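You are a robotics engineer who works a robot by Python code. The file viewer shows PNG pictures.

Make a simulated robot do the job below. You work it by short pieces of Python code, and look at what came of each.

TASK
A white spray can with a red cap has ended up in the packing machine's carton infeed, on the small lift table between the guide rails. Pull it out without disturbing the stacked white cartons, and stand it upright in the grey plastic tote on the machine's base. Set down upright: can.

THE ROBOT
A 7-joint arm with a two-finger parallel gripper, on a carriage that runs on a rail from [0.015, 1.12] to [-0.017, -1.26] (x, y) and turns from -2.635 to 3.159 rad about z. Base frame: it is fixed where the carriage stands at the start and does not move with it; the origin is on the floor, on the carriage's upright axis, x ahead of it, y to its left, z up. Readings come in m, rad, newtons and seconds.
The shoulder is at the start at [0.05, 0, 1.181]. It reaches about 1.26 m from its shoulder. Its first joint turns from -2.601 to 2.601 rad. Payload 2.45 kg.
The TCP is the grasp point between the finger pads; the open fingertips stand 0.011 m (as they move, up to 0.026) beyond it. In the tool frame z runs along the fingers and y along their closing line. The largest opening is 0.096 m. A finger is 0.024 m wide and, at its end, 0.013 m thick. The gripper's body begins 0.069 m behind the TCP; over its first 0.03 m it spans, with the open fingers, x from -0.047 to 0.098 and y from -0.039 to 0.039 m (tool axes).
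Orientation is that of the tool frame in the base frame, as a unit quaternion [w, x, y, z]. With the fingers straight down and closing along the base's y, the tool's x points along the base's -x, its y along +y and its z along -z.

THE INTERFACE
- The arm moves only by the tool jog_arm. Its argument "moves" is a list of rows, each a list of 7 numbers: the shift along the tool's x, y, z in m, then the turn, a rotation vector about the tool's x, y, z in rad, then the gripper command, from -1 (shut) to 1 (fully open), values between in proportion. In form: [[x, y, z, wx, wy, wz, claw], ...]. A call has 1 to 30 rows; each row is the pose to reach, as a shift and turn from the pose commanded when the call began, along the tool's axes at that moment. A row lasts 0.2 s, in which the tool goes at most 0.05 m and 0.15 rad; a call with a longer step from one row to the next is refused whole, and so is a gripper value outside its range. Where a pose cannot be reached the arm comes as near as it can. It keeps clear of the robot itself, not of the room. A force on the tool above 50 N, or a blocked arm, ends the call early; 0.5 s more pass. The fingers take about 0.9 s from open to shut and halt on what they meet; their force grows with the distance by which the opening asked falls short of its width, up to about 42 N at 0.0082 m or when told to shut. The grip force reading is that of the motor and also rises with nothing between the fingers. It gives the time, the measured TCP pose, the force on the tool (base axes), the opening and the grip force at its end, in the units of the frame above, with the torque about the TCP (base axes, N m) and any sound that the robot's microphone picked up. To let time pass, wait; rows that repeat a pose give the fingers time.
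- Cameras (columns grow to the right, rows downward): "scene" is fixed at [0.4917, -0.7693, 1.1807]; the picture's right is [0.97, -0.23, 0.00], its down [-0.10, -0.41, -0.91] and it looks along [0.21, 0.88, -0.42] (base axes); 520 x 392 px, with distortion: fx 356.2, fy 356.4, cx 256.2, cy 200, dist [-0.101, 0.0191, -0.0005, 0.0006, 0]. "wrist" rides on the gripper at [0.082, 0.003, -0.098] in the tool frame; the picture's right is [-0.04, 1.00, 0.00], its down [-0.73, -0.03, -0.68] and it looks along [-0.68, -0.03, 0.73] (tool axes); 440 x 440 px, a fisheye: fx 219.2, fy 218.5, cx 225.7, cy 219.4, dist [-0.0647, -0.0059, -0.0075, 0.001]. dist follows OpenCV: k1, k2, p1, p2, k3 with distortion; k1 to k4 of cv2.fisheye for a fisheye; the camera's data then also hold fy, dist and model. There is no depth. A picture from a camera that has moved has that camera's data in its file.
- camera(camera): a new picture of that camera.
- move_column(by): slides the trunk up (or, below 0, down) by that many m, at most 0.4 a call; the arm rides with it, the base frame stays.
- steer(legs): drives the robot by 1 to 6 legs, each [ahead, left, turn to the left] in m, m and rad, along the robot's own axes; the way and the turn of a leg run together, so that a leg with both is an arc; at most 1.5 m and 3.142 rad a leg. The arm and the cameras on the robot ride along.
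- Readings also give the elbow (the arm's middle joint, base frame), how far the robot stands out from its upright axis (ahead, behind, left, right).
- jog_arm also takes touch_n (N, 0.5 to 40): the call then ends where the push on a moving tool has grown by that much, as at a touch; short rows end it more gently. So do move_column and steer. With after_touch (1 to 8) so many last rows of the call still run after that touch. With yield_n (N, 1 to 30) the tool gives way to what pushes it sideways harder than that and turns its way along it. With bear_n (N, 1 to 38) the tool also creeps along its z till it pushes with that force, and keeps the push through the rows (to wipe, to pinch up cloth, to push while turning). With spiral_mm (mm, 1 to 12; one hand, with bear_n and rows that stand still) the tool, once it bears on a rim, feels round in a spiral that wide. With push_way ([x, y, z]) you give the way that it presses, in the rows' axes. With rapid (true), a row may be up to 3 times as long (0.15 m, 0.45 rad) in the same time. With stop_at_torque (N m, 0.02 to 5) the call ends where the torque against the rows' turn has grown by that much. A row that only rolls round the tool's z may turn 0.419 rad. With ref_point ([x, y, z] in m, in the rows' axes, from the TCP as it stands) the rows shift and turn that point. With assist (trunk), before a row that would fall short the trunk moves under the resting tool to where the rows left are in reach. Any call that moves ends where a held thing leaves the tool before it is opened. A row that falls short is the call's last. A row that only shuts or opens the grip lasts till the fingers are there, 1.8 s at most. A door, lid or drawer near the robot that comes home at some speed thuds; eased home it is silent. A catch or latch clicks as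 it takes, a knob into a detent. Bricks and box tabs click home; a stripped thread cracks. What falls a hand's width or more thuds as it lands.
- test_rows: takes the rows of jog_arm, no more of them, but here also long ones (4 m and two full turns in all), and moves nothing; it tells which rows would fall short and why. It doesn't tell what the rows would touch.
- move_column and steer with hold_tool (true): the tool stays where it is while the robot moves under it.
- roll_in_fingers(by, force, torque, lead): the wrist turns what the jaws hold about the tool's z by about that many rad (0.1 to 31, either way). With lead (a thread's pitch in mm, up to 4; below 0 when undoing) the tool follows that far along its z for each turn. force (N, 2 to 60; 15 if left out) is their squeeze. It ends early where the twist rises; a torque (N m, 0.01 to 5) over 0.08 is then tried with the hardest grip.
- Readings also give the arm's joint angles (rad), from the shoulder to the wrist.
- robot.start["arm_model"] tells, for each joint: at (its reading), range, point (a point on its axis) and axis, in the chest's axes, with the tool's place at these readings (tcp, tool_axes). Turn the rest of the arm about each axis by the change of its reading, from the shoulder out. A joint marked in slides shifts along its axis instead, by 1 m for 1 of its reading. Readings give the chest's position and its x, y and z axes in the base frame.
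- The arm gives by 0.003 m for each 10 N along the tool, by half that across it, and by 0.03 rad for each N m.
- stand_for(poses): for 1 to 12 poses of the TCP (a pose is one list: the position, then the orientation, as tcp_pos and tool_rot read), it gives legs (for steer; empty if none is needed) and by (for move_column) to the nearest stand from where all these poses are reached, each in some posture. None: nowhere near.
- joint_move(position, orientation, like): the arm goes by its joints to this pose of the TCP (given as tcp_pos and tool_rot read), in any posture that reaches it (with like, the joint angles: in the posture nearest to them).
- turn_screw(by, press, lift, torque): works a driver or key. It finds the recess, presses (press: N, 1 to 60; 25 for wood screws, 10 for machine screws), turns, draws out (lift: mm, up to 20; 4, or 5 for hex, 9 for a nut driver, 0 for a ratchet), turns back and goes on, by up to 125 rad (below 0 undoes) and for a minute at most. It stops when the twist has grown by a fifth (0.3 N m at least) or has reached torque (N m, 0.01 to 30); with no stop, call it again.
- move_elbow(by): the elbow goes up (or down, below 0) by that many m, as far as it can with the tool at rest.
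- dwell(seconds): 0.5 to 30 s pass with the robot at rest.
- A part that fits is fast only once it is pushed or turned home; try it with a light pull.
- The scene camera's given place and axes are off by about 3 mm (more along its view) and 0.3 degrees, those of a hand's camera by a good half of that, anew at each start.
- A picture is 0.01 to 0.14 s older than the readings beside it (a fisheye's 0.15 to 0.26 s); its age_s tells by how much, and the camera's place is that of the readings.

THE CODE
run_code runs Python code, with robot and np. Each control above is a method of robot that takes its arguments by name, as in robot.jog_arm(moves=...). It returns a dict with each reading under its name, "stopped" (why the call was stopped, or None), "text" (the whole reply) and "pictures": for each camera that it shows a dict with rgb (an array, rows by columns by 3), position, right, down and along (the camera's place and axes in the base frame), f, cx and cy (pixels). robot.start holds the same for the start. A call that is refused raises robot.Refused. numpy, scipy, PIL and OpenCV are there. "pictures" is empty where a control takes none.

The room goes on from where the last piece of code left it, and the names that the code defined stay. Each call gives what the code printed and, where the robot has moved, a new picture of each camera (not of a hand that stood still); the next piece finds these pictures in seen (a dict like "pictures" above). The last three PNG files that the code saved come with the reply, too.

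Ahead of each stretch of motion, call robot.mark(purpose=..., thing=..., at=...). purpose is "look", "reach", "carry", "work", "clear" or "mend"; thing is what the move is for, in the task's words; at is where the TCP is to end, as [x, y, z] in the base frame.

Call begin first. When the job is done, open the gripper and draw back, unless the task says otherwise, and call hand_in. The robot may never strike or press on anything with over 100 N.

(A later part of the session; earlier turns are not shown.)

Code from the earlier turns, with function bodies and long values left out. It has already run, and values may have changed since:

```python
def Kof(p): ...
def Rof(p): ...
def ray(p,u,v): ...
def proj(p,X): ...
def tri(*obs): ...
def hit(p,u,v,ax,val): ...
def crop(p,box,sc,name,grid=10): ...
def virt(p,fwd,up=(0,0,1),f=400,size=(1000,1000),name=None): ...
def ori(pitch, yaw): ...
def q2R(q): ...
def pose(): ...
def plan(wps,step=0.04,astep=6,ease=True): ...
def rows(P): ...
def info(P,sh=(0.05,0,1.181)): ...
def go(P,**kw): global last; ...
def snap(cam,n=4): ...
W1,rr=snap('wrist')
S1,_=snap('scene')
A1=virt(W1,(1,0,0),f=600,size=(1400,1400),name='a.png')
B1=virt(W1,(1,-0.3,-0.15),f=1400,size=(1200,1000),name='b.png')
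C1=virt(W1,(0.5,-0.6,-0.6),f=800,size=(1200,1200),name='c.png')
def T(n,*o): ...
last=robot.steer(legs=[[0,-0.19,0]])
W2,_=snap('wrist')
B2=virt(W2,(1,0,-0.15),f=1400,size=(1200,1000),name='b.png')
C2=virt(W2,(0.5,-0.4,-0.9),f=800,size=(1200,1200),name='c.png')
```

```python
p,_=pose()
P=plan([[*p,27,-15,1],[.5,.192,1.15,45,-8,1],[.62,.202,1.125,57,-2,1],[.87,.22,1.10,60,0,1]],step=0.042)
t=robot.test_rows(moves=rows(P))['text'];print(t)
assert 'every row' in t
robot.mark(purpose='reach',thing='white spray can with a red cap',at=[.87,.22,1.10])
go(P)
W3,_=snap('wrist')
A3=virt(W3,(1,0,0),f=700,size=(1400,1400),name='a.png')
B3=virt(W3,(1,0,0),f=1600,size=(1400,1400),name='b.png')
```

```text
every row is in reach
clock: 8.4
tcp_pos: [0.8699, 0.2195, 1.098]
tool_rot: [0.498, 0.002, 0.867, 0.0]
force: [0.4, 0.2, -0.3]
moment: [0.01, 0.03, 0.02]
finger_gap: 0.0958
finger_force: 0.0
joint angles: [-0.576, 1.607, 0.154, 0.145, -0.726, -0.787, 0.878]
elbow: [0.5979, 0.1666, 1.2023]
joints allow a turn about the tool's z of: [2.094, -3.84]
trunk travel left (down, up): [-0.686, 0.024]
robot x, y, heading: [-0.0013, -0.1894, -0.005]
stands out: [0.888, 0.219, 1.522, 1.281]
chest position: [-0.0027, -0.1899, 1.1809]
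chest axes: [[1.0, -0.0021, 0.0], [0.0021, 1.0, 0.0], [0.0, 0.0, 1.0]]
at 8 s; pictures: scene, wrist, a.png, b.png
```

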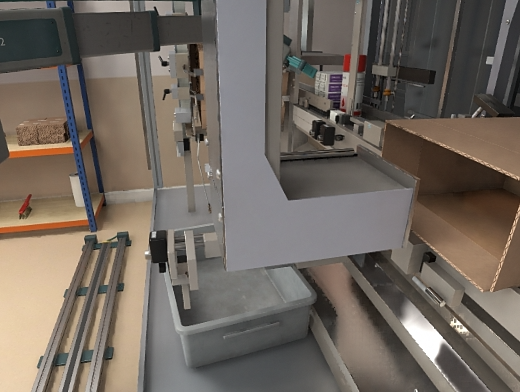

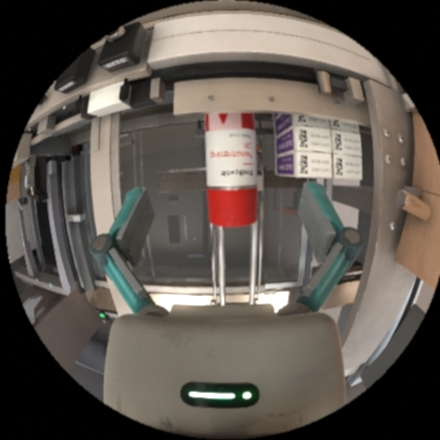

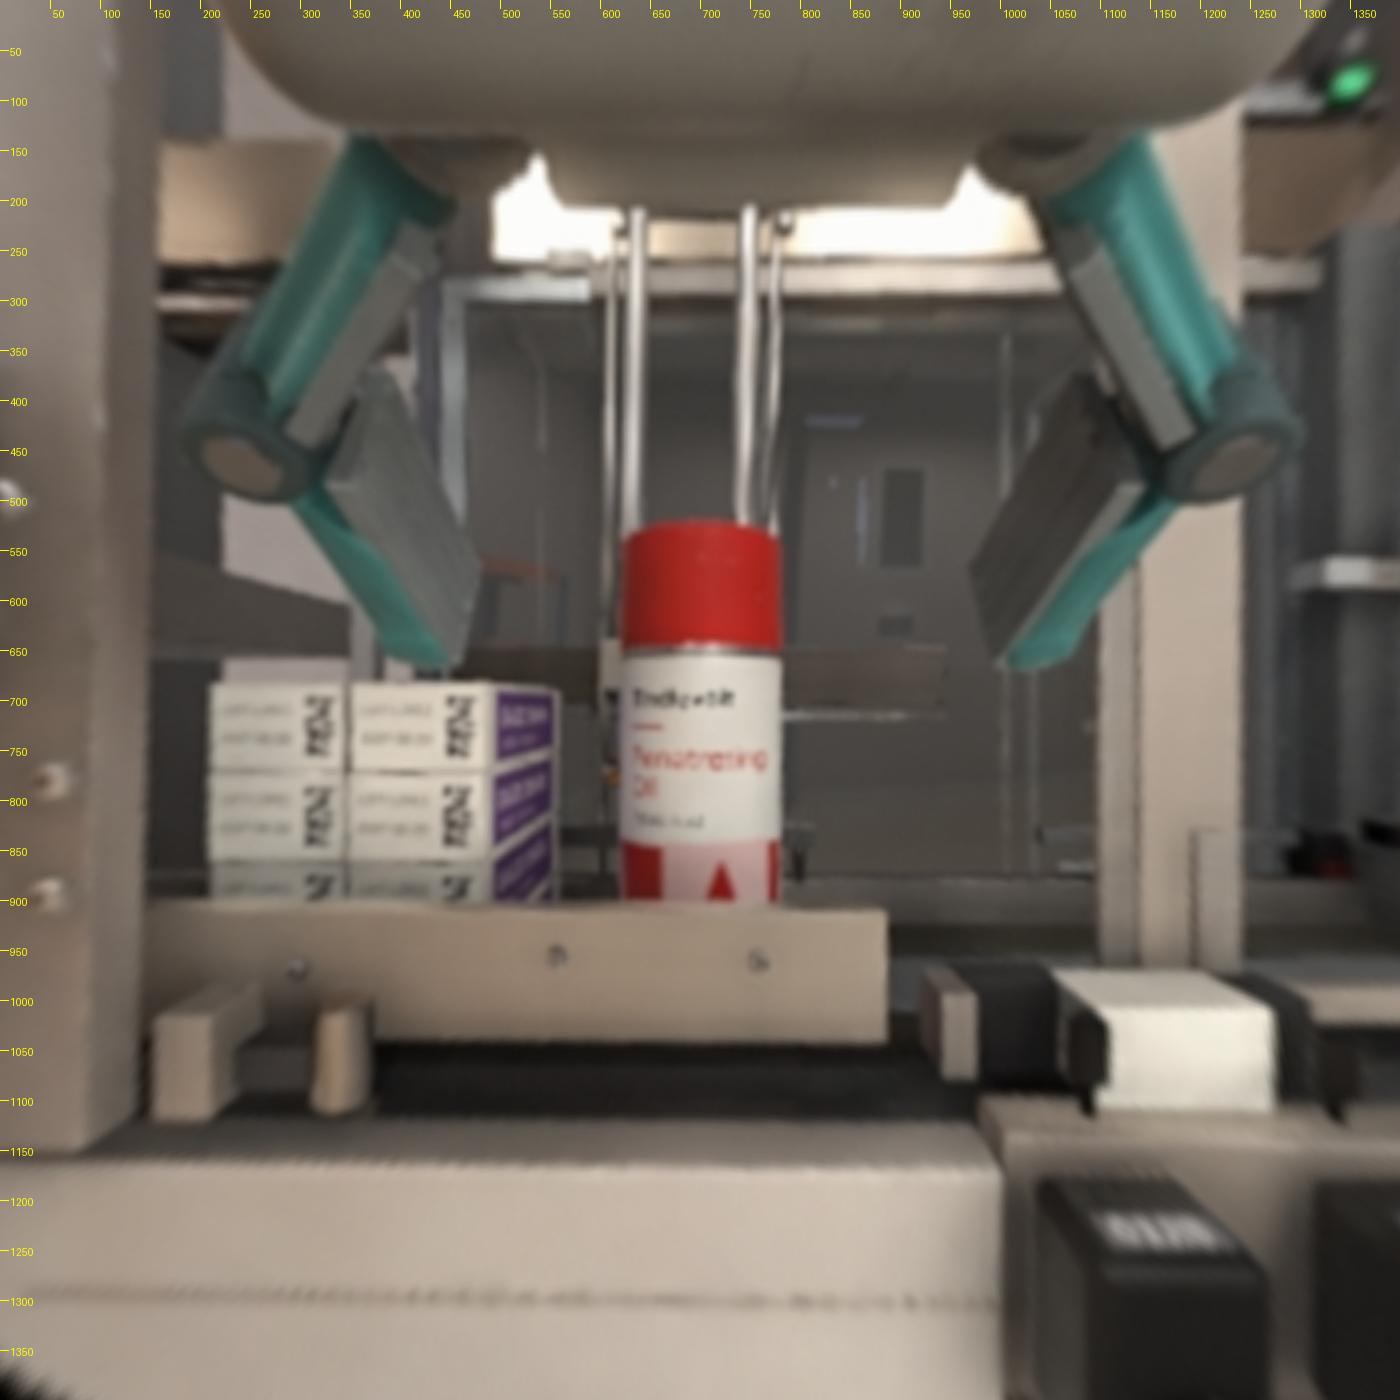

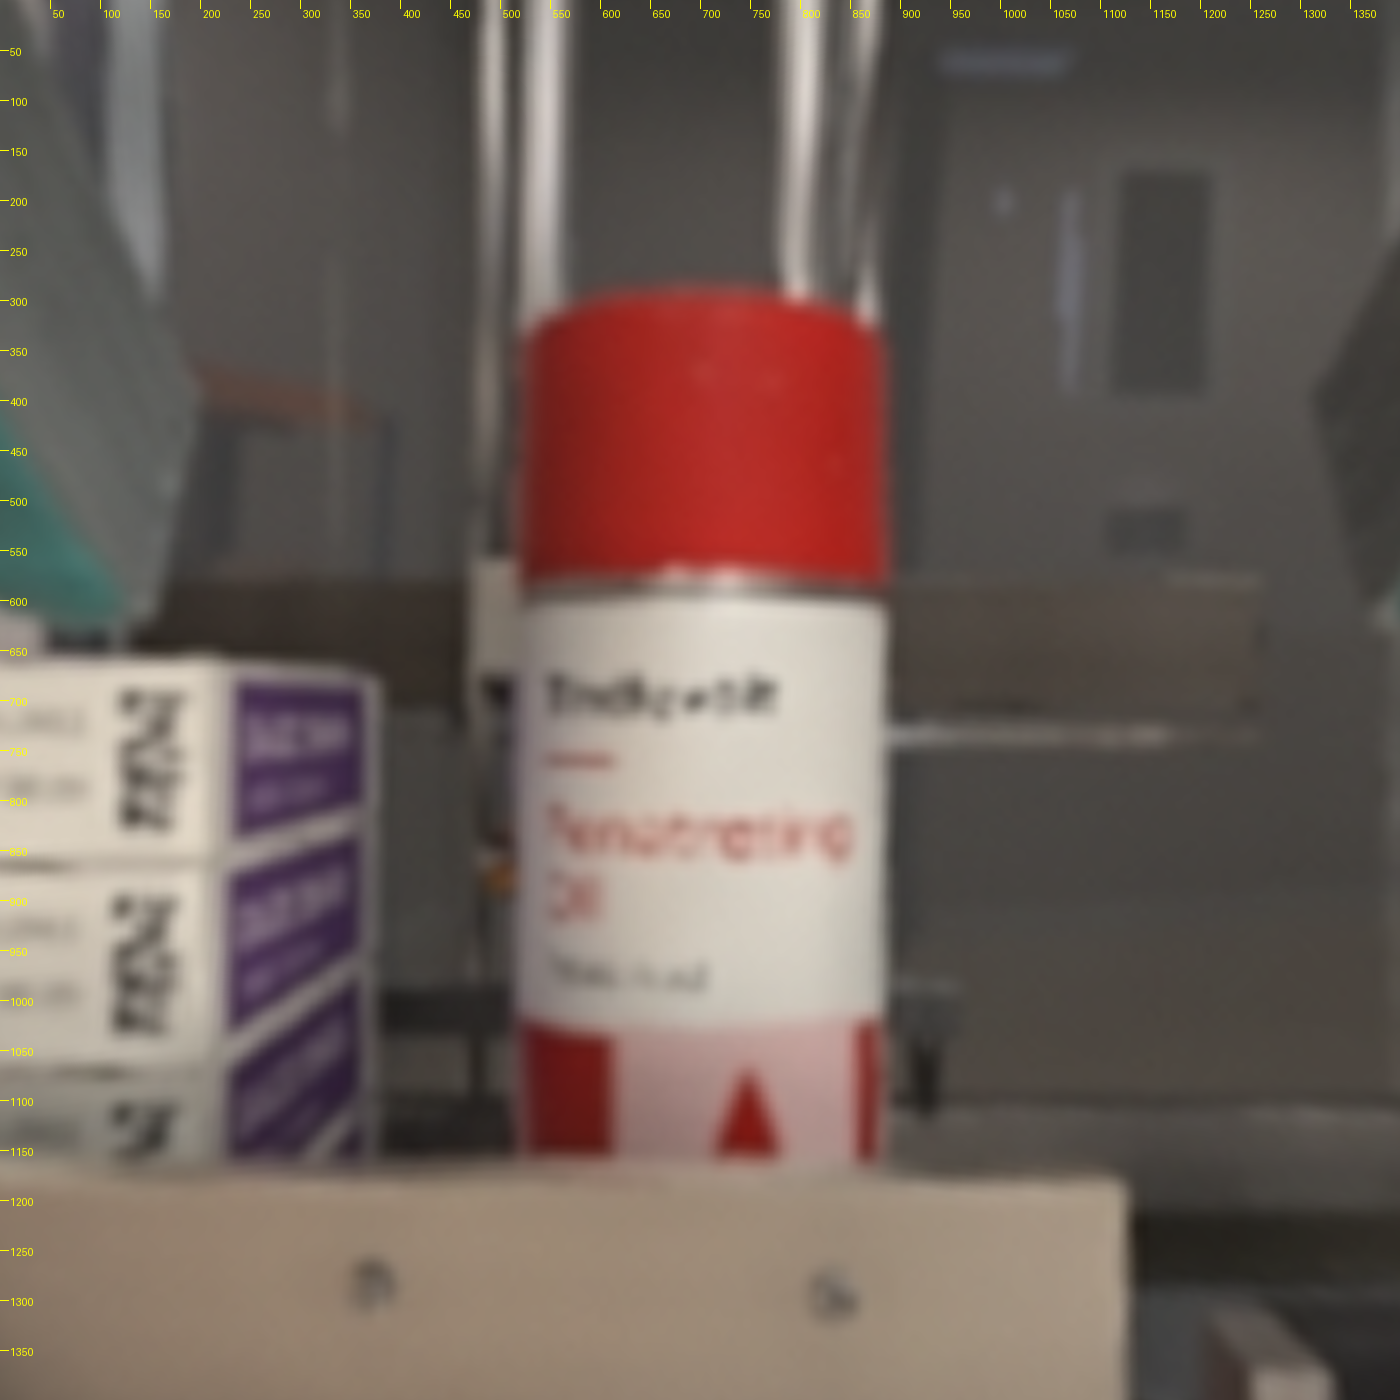

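```python
S3,_=snap('scene')
print(W3['position'])
c=T('cap mid',(S1,354.2,62.3),(B3,703,450))
T('cap mid w',(B1,543,497),(B3,703,450))
T('cap mid all',(S1,354.2,62.3),(B1,543,497),(B2,598,500),(B3,703,450))
D=c[0]-W3['position'][0]
print('diam',2*D*np.sin(np.arctan(187/1600)))
T('rail end top',(S1,330,100.5),(B1,680,707),(B2,700,720),(A3,887,910))
T('rail end top w',(B1,680,707),(B2,700,720),(A3,887,910))
k=T('carton near corner',(S1,327.5,72.5),(B3,212,657))
print('carton far',hit(B3,385,672,1,k[1]))
T('carton near-left corner',(S1,315.5,70.5),(A3,210,684))
print('can bottom',hit(S1,357,116,1,c[1]-0.031))
print('cap bottom',hit(B3,703,570,0,c[0]-0.032),hit(B3,703,598,0,c[0]-0.032),'top',hit(B3,703,287,0,c[0]-0.029))
print('tcp in A3',proj(A3,np.array(last['tcp_pos'])),'in S',proj(S3,np.array(last['tcp_pos'])))
p,Rt=pose()
for sy in (1,-1):
    pts=p+Rt.apply([[0.012,sy*0.0479,0.011],[-0.012,sy*0.0479,0.011]]);print(proj(A3,pts),proj(S3,pts))
crop(S3,(270,20,390,140),10,'a.png')
```

```text
[0.7447 0.2238 1.079 ]
cap mid [1.0186 0.2229 1.119 ] [0.0028 0.0028]
cap mid w [1.01   0.2222 1.1214] [0.0015 0.0015]
cap mid all [1.0173 0.2215 1.1193] [0.0032 0.0031 0.0018 0.0029]
diam 0.0635892904773541
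rail end top [0.9288 0.1719 1.0208] [0.0043 0.0027 0.0011 0.0038]
rail end top w [0.9209 0.1739 1.0247] [0.0019 0.001  0.003 ]
carton near corner [0.9679 0.2916 1.0832] [0.0018 0.0018]
carton far [1.089  0.2916 1.085 ]
carton near-left corner [0.9624 0.3757 1.0822] [0.0019 0.0019]
can bottom [1.029  0.1919 0.9648]
cap bottom [0.9866 0.2233 1.0987] [0.9866 0.2233 1.0944] top [0.9896 0.2233 1.1422]
tcp in A3 [[724.0415 593.77  ]] in S [[306.1074  69.1452]]
[[462.9787 682.6787]
 [483.7314 581.1821]] [[301.2211  73.3455]
 [305.4309  66.0076]]
[[984.2716 683.6738]
 [960.2348 581.8517]] [[313.2313  76.73  ]
 [317.8684  68.7616]]
at 8 s; pictures: a.png
```

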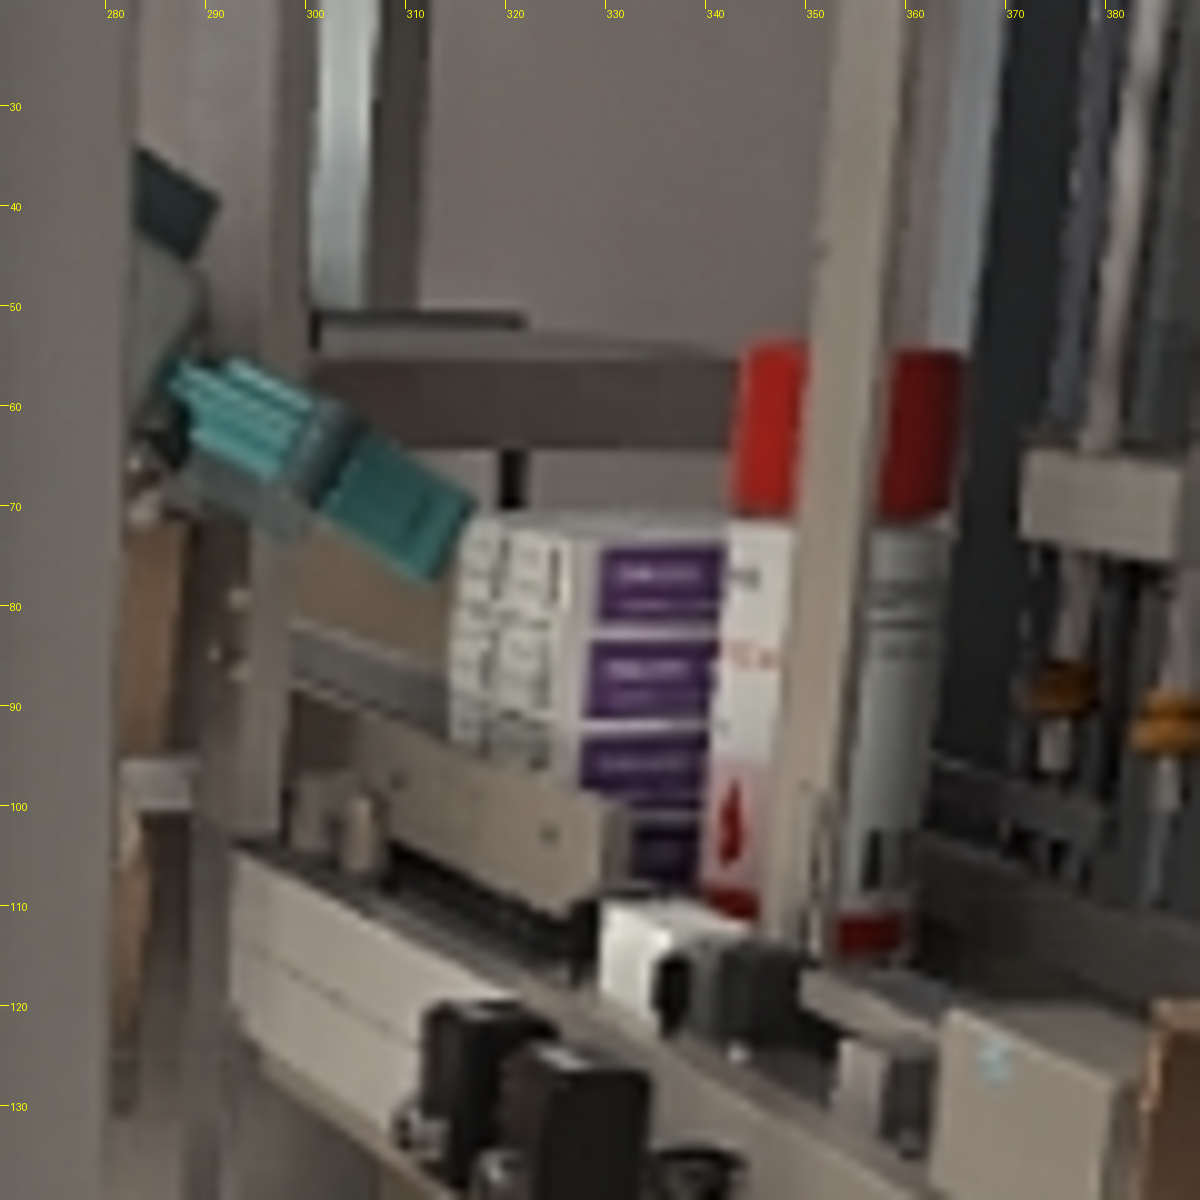

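```python
p,_=pose()
P=plan([[*p,60,0,1],[.92,.2215,1.09,60,0,.75],[1.02,.2215,1.073,60,0,.75]],step=0.025)
robot.mark(purpose='reach',thing='white spray can with a red cap',at=[1.02,.2215,1.073])
go(P)
W4,_=snap('wrist');S4,_=snap('scene')
A4=virt(W4,(1,0,0),f=600,size=(1400,1400),name='a.png')
crop(S4,(270,20,390,140),10,'b.png')
```

```text
clock: 10.5
tcp_pos: [1.0211, 0.221, 1.0756]
tool_rot: [0.5, -0.001, 0.866, 0.001]
force: [0.1, 0.2, 0.3]
moment: [0.0, 0.01, -0.02]
finger_gap: 0.0835
finger_force: 0.0
joint angles: [-0.483, 1.574, 0.216, 0.209, -0.672, -0.695, 0.801]
elbow: [0.7408, 0.1742, 1.1815]
joints allow a turn about the tool's z of: [2.094, -3.665]
trunk travel left (down, up): [-0.686, 0.024]
robot x, y, heading: [-0.0013, -0.1894, -0.005]
stands out: [1.043, 0.218, 1.522, 1.281]
chest position: [-0.0027, -0.1899, 1.1809]
chest axes: [[1.0, -0.0021, 0.0], [0.0021, 1.0, 0.0], [0.0, 0.0, 1.0]]
at 10 s; pictures: scene, wrist, a.png, b.png
```

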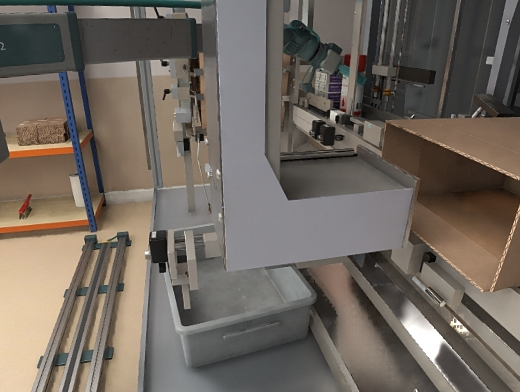

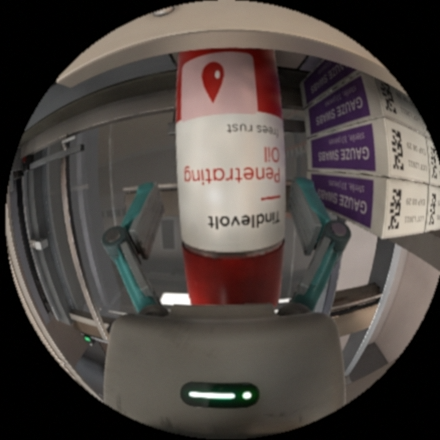

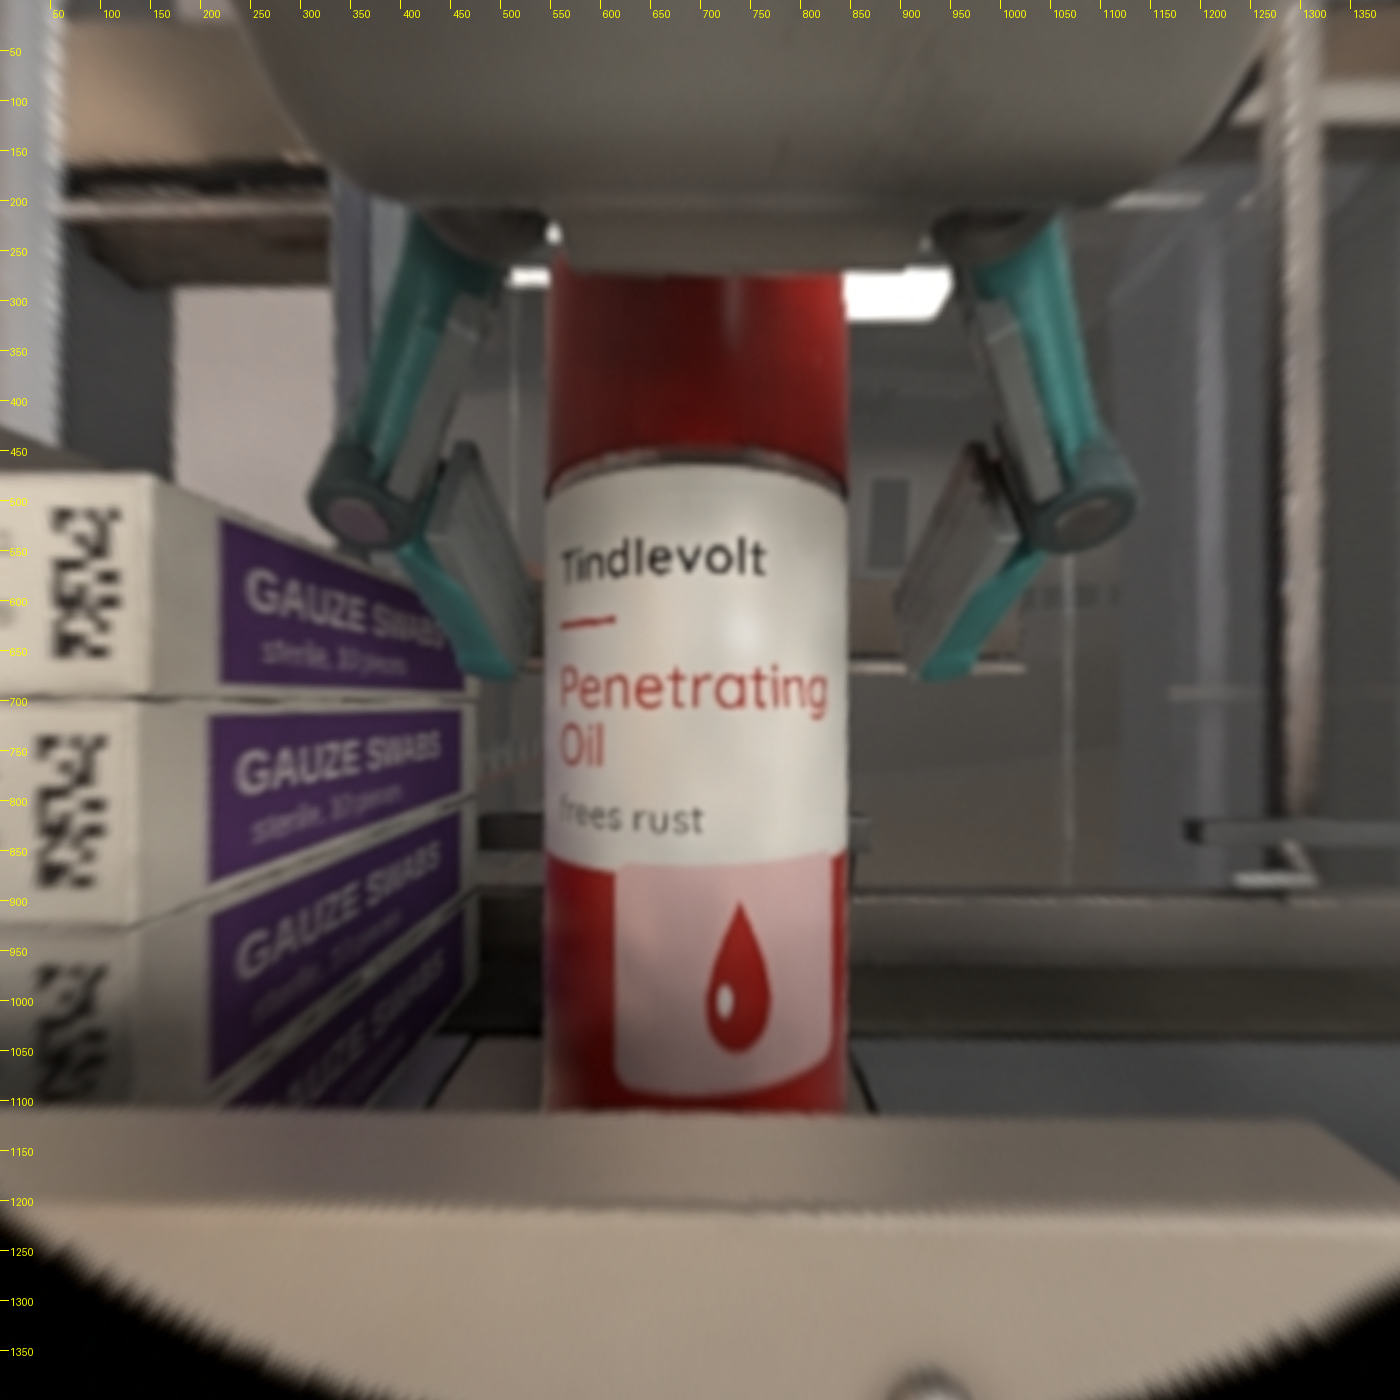

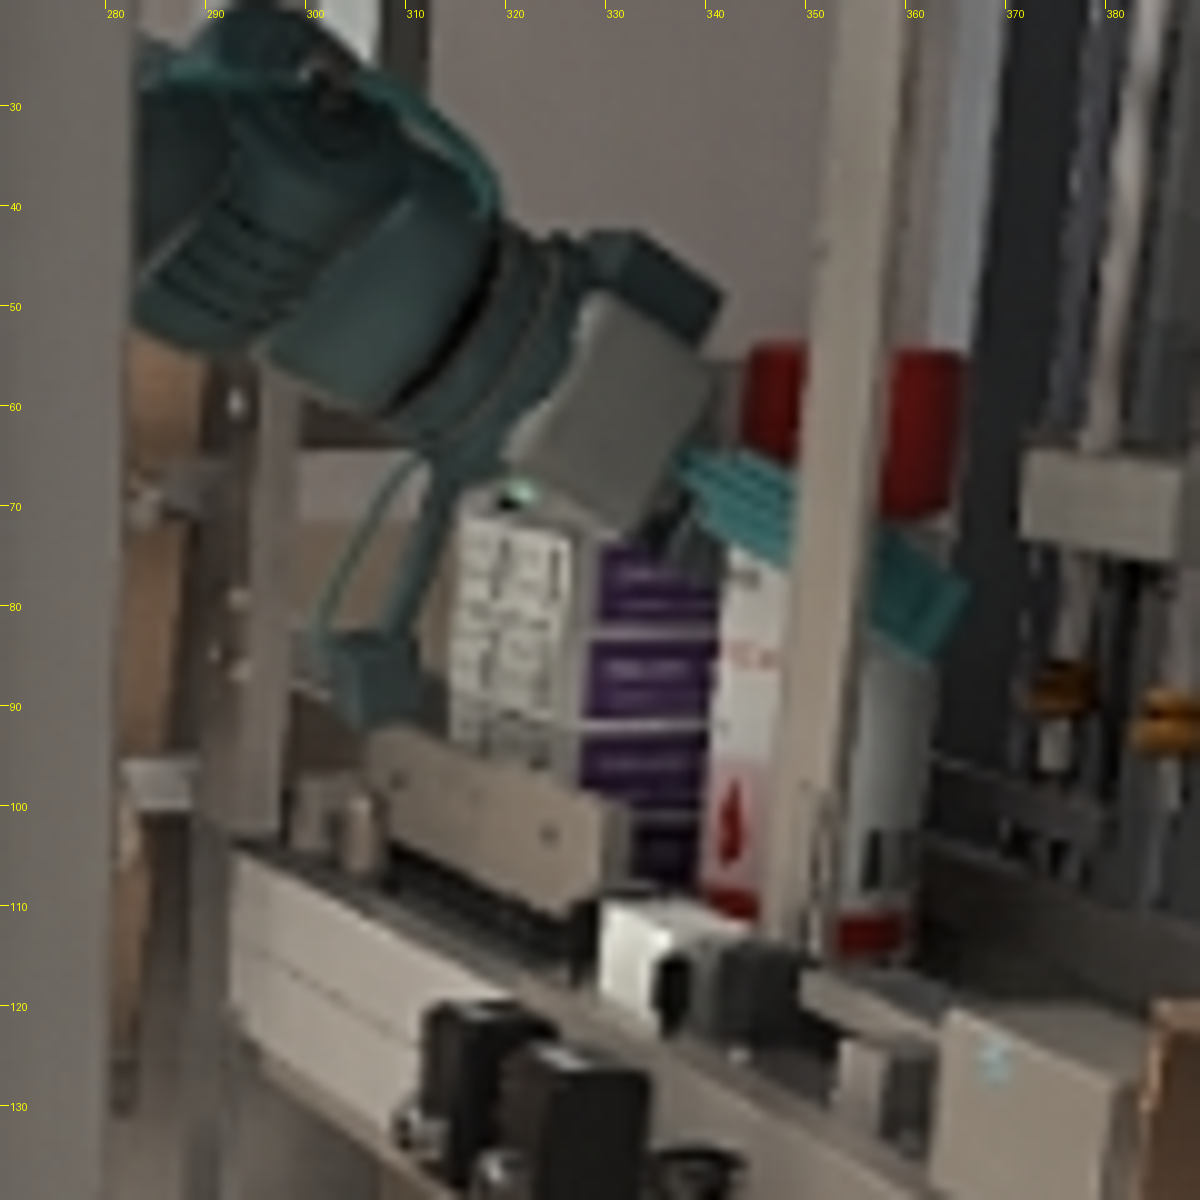

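```python
p,Rt=pose()
d=Rt.inv().apply([.003,.004,-.002]).tolist()
robot.mark(purpose='reach',thing='white spray can with a red cap',at=(p+[.003,.004,-.002]).tolist())
last=robot.jog_arm(moves=[d+[0,0,0,.55],d+[0,0,0,-1]]);print(last['text'])
W5,_=snap('wrist');S5,_=snap('scene')
A5=virt(W5,(1,0,0),f=600,size=(1400,1400),name='a.png')
crop(S5,(270,20,390,140),10,'b.png')
```

```text
clock: 11.9
tcp_pos: [1.0217, 0.2251, 1.0742]
tool_rot: [0.501, -0.002, 0.865, 0.001]
force: [-0.2, -0.6, -0.1]
moment: [-0.01, -0.06, 0.03]
finger_gap: 0.0658
finger_force: 40.7
joint angles: [-0.487, 1.573, 0.218, 0.211, -0.679, -0.695, 0.81]
elbow: [0.7456, 0.1781, 1.1811]
joints allow a turn about the tool's z of: [2.094, -3.84]
trunk travel left (down, up): [-0.686, 0.024]
robot x, y, heading: [-0.0013, -0.1894, -0.005]
stands out: [1.05, 0.219, 1.522, 1.281]
chest position: [-0.0028, -0.1899, 1.1809]
chest axes: [[1.0, -0.0021, 0.0], [0.0021, 1.0, 0.0], [0.0, 0.0, 1.0]]
at 12 s; pictures: scene, wrist, a.png, b.png
```

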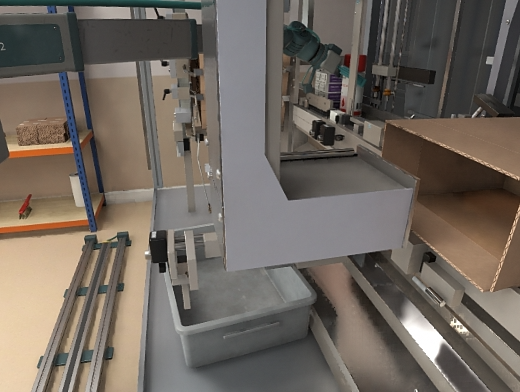

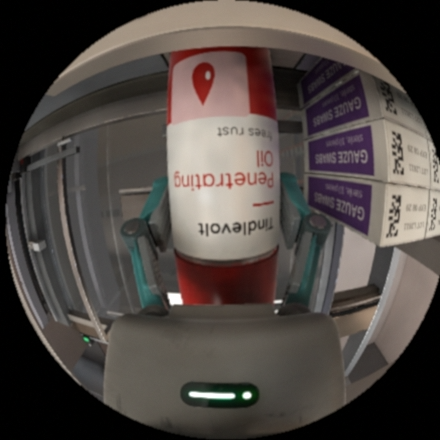

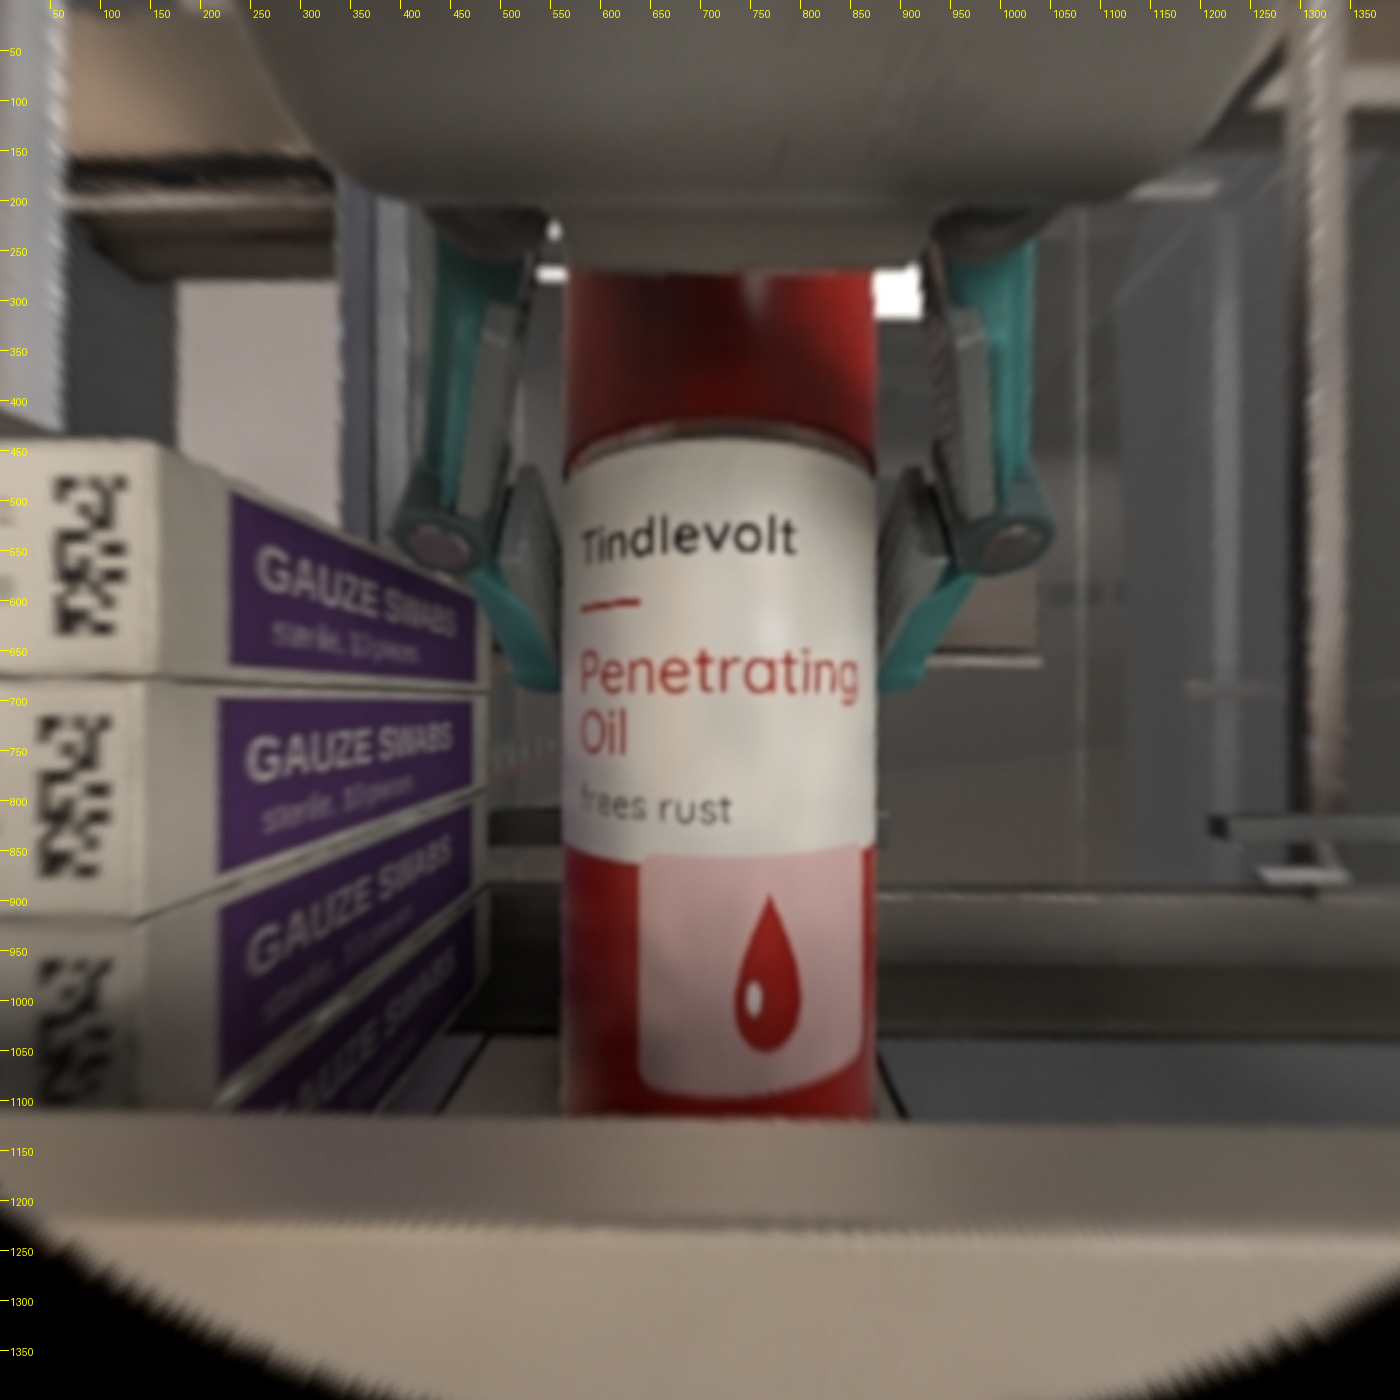

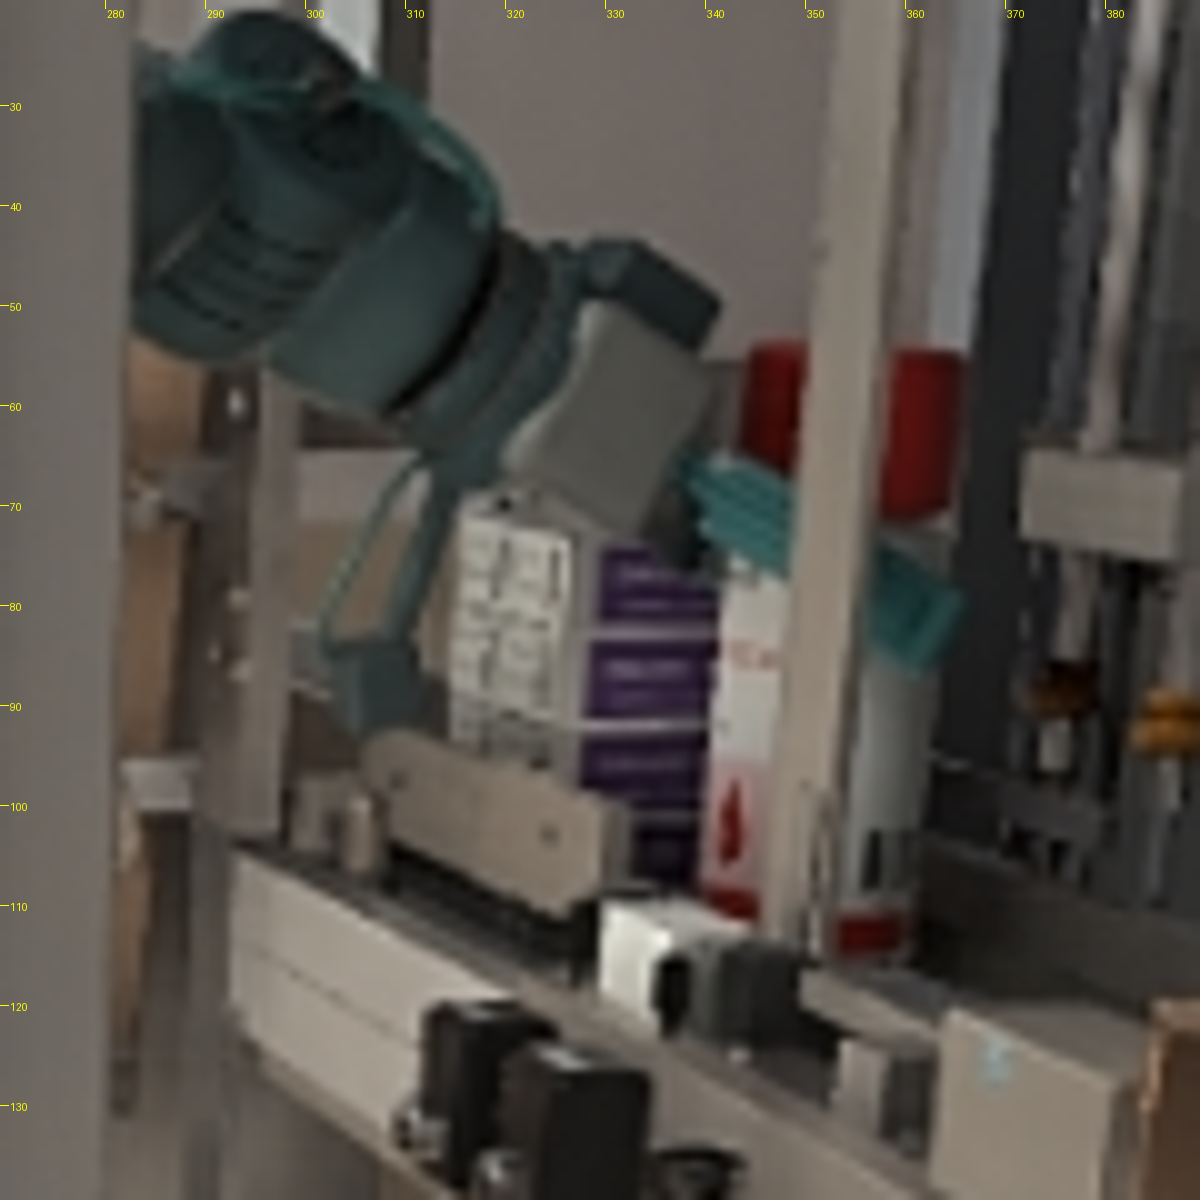

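```python
E3=virt(W3,(0.6,-0.8,0.6),f=600,size=(1000,1000),name='a.png')
E4=virt(W3,(0.6,0.8,0.6),f=600,size=(1000,1000),name='b.png')
E2=virt(W2,(0.6,-0.8,0.1),f=900,size=(1200,1000),name='c.png')
```

```text
at 12 s; pictures: a.png, b.png, c.png
```

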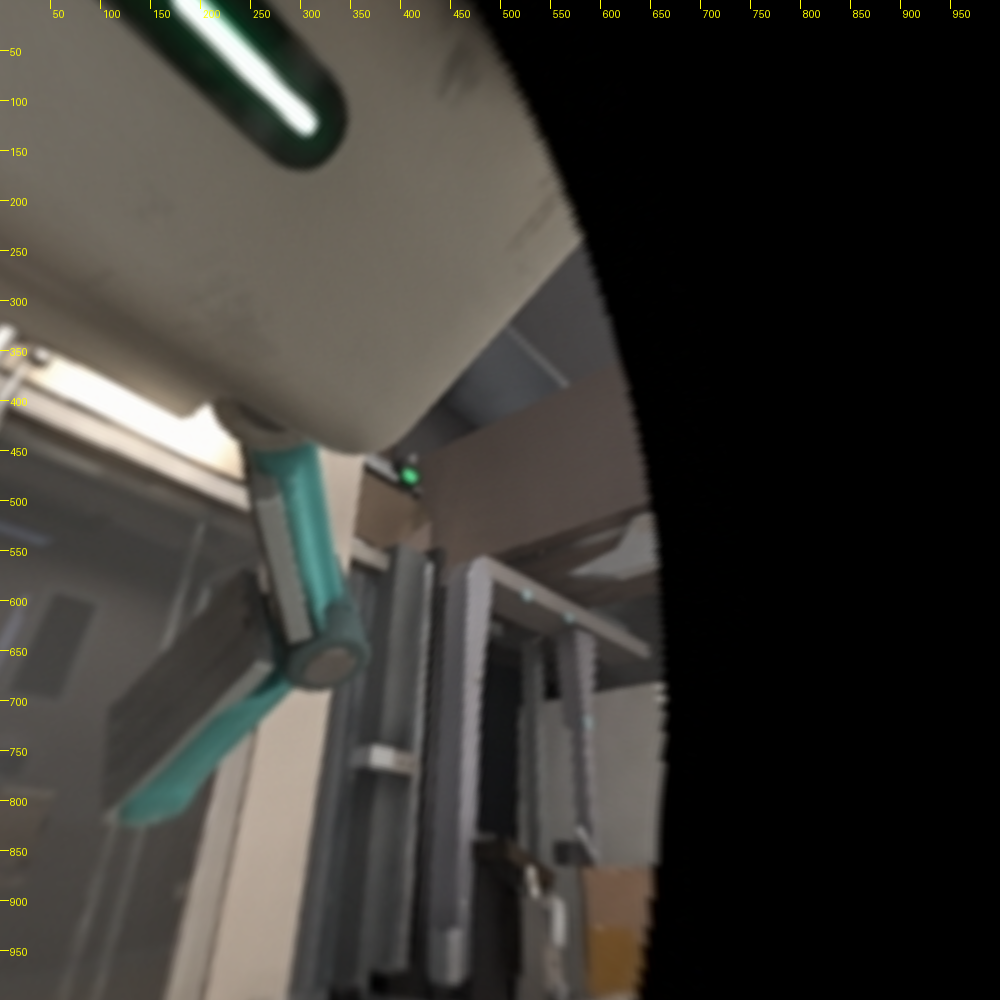

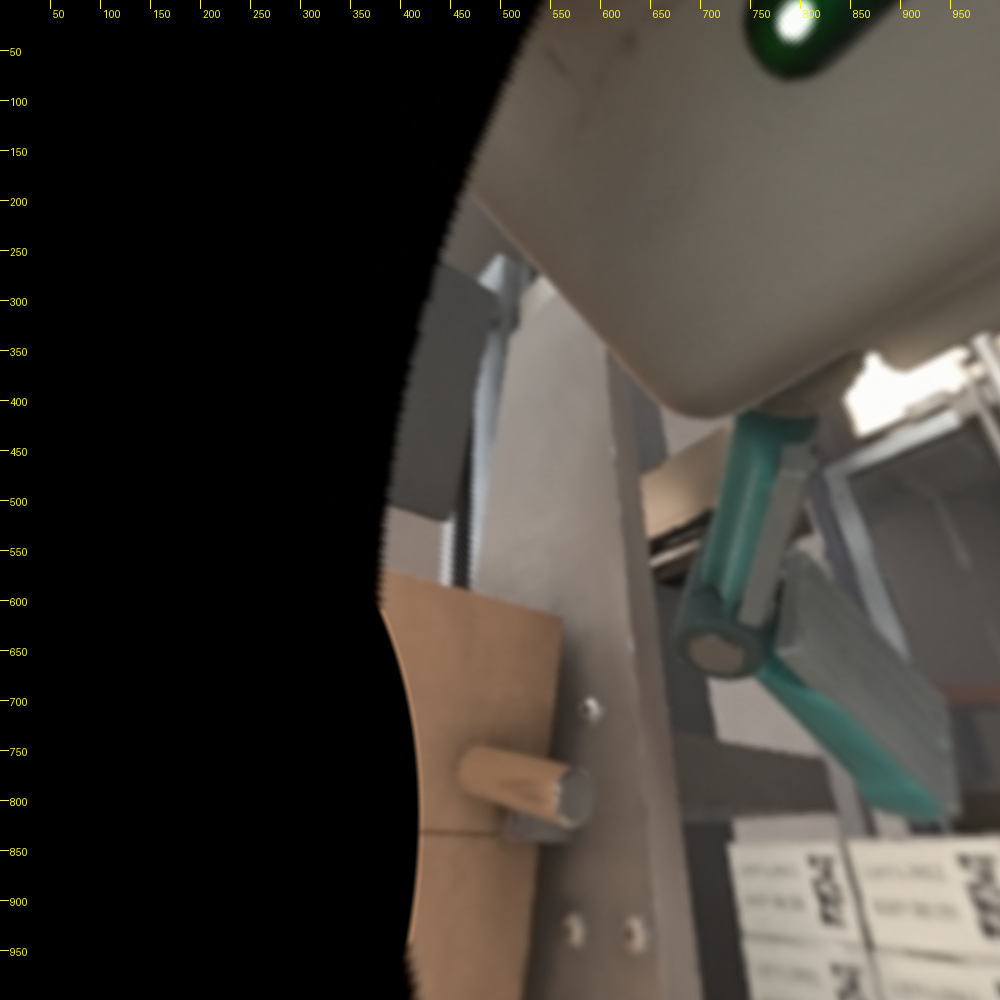

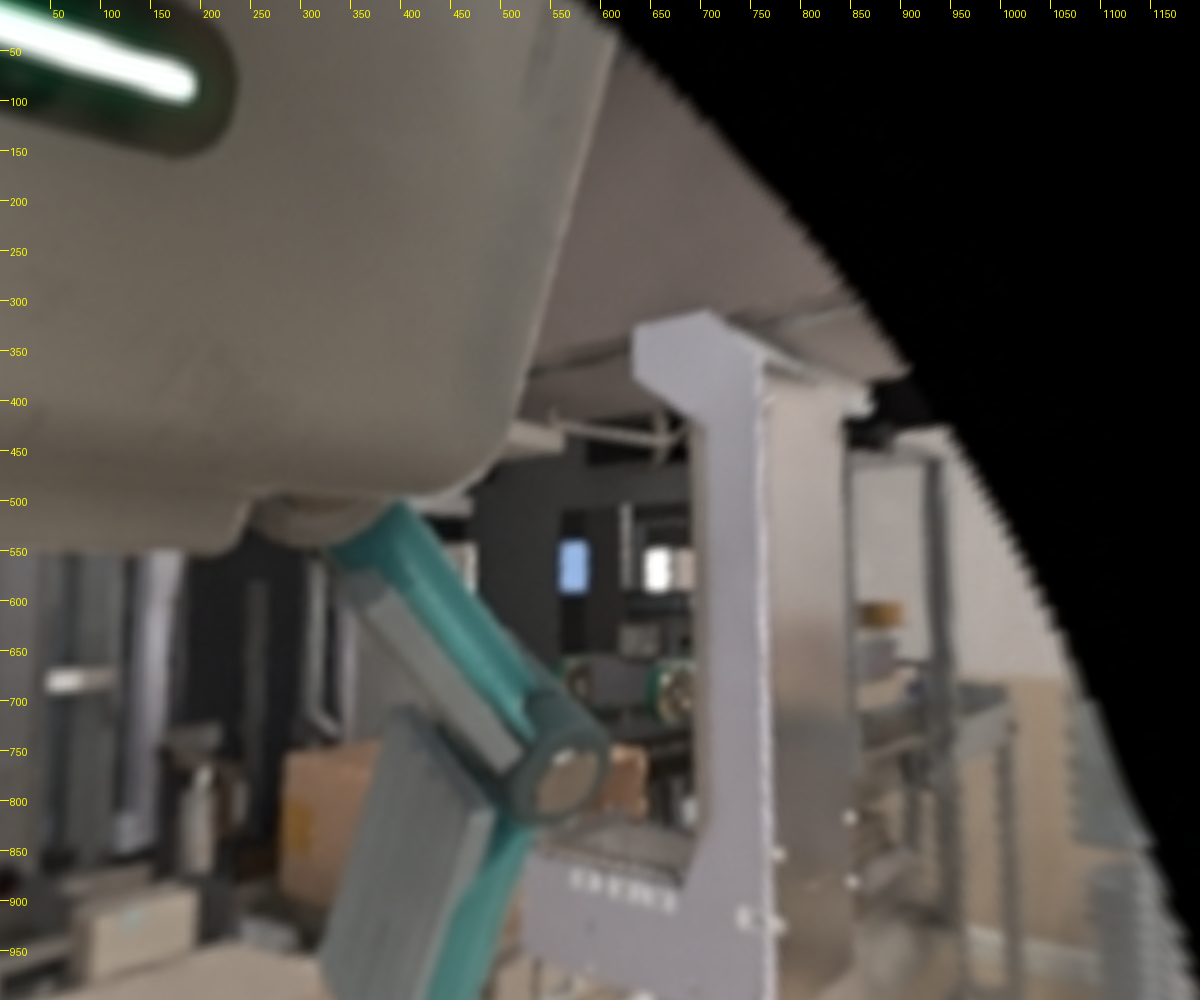

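```python
T('floor corner',(C1,632,631),(C2,645,478))
T('bar end',(C1,605,541),(C2,572,393))
T('box corner',(C1,637,438),(C2,612,268))
T('hose',(C1,660,535),(C2,648,397))
T('rim far-left',(C1,402,762),(C2,325,606))
T('rim near-left',(C1,682,925),(C2,563,852))
T('outer bottom',(C1,668,980),(C2,563,870))
for z in (.56,.57,.58):
    print(z,[hit(S1,u,v,2,z) for u,v in [(265,270),(285,301),(190,367),(305,337)]],[hit(C2,u,v,2,z) for u,v in [(645,478),(400,650)]],[hit(C1,u,v,2,z) for u,v in [(632,631),(475,785)]])
print('inner rim',[hit(C2,u,v,2,.686) for u,v in [(343,607),(558,830),(862,540),(650,392)]])
p,_=pose()
P=plan([[*p,60,0,-1],[1.02,.222,1.115,60,0,-1],[1.0,.216,1.155,60,0,-1],[.95,.208,1.163,60,0,-1],[.86,.19,1.158,60,0,-1],[.75,.15,1.11,60,-4,-1],[.66,.07,1.0,60,-12,-1],[.625,.0,.88,60,-18,-1],[.62,-.01,.83,60,-20,-1]],step=0.035)
sh=(0.047,-0.19,1.181);info(P,sh)
print(robot.test_rows(moves=rows(np.r_[P,[[.62,-.01,.76,60,-20,-1],[.62,-.01,.72,60,-20,-1],[.62,-.01,.67,60,-20,-1]]]))['text'])
```

```text
floor corner [ 0.7301 -0.213   0.5808] [0.0048 0.0048]
bar end [ 0.6546 -0.0629  0.8267] [0.0017 0.0017]
box corner [ 0.6465 -0.0948  0.921 ] [0.0006 0.0006]
hose [ 0.6279 -0.1151  0.8159] [0.0044 0.0044]
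rim far-left [0.6986 0.1626 0.6936] [0.0002 0.0002]
rim near-left [0.4187 0.1324 0.6947] [0.0038 0.0038]
outer bottom [0.4339 0.1235 0.5883] [0.0006 0.0006]
0.56 [array([0.7127, 0.0529, 0.56  ]), array([ 0.729 , -0.0893,  0.56  ]), array([ 0.4745, -0.2423,  0.56  ]), array([ 0.7366, -0.218 ,  0.56  ])] [array([ 0.7389, -0.2252,  0.56  ]), array([0.7123, 0.1151, 0.56  ])] [array([ 0.751 , -0.2354,  0.56  ]), array([0.7218, 0.0717, 0.56  ])]
0.57 [array([0.7091, 0.0397, 0.57  ]), array([ 0.7252, -0.1003,  0.57  ]), array([ 0.4748, -0.2508,  0.57  ]), array([ 0.7327, -0.2269,  0.57  ])] [array([ 0.7318, -0.2185,  0.57  ]), array([0.7056, 0.1167, 0.57  ])] [array([ 0.7438, -0.2258,  0.57  ]), array([0.715 , 0.0767, 0.57  ])]
0.58 [array([0.7056, 0.0264, 0.58  ]), array([ 0.7214, -0.1113,  0.58  ]), array([ 0.475 , -0.2593,  0.58  ]), array([ 0.7287, -0.2357,  0.58  ])] [array([ 0.7247, -0.2119,  0.58  ]), array([0.6989, 0.1182, 0.58  ])] [array([ 0.7366, -0.2161,  0.58  ]), array([0.7083, 0.0818, 0.58  ])]
inner rim [array([0.6942, 0.1506, 0.686 ]), array([0.4316, 0.1245, 0.686 ]), array([ 0.4726, -0.2419,  0.686 ]), array([ 0.7388, -0.2243,  0.686 ])]
[ 1.0214  0.2241  1.0917 60.      0.     -1.    ] wrist [0.8338 0.2241 1.2   ] L 0.889 el 1
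[ 1.0181  0.2209  1.1252 60.      0.     -1.    ] wrist [0.8305 0.2209 1.2335] L 0.886 el 3
[ 1.0007  0.2162  1.1547 60.      0.     -1.    ] wrist [0.8131 0.2162 1.263 ] L 0.871 el 5
[ 0.9696  0.2111  1.1618 60.      0.     -1.    ] wrist [0.782  0.2111 1.2701] L 0.842 el 6
[ 0.9347  0.2053  1.1628 60.      0.     -1.    ] wrist [0.7471 0.2053 1.2711] L 0.809 el 6
[ 0.9009  0.1991  1.1613 60.      0.     -1.    ] wrist [0.7133 0.1991 1.2696] L 0.777 el 7
[ 0.8679  0.192   1.1588 60.      0.     -1.    ] wrist [0.6803 0.192  1.2671] L 0.745 el 7
[ 0.8362  0.1835  1.1534 60.     -0.2659 -1.    ] wrist [0.6486 0.1843 1.2617] L 0.713 el 6
[ 0.8046  0.1734  1.1417 60.     -1.2568 -1.    ] wrist [0.617  0.1776 1.25  ] L 0.682 el 6
[ 0.775   0.1621  1.1262 60.     -2.6362 -1.    ] wrist [0.5876 0.1707 1.2345] L 0.652 el 5
[ 0.7494  0.1497  1.1096 60.     -4.035  -1.    ] wrist [0.5623 0.1628 1.2179] L 0.626 el 3
[ 0.7267  0.1352  1.0911 60.     -5.4983 -1.    ] wrist [0.54   0.1532 1.1994] L 0.601 el 2
[ 0.7054  0.1187  1.0693 60.     -7.192  -1.    ] wrist [0.5193 0.1422 1.1776] L 0.577 el -0
[ 0.6863  0.1011  1.0452 60.     -8.9844 -1.    ] wrist [0.501  0.1304 1.1535] L 0.556 el -3
[  0.6701   0.0833   1.0198  60.     -10.7439  -1.    ] wrist [0.4858 0.1182 1.1281] L 0.539 el -6
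[  0.6575   0.0662   0.9942  60.     -12.344   -1.    ] wrist [0.4742 0.1063 1.1025] L 0.526 el -9
[  0.6469   0.0477   0.9676  60.     -13.8259  -1.    ] wrist [0.4648 0.0925 1.0759] L 0.515 el -12
[  0.6378   0.0288   0.9396  60.     -15.2528  -1.    ] wrist [0.4569 0.0781 1.0479] L 0.508 el -15
[  0.6304   0.012    0.9102  60.     -16.642   -1.    ] wrist [0.4507 0.0657 1.0185] L 0.505 el -19
[  0.625   -0.0001   0.8797  60.     -18.0113  -1.    ] wrist [0.4466 0.0579 0.988 ] L 0.508 el -22
[  0.6212  -0.0075   0.8471  60.     -19.347   -1.    ] wrist [0.4443 0.0546 0.9554] L 0.518 el -26
[  0.62  -0.01   0.83  60.   -20.    -1.  ] wrist [0.4437 0.0542 0.9383] L 0.525 el -28
every row is in reach
at 12 s; pictures: scene, wrist
```

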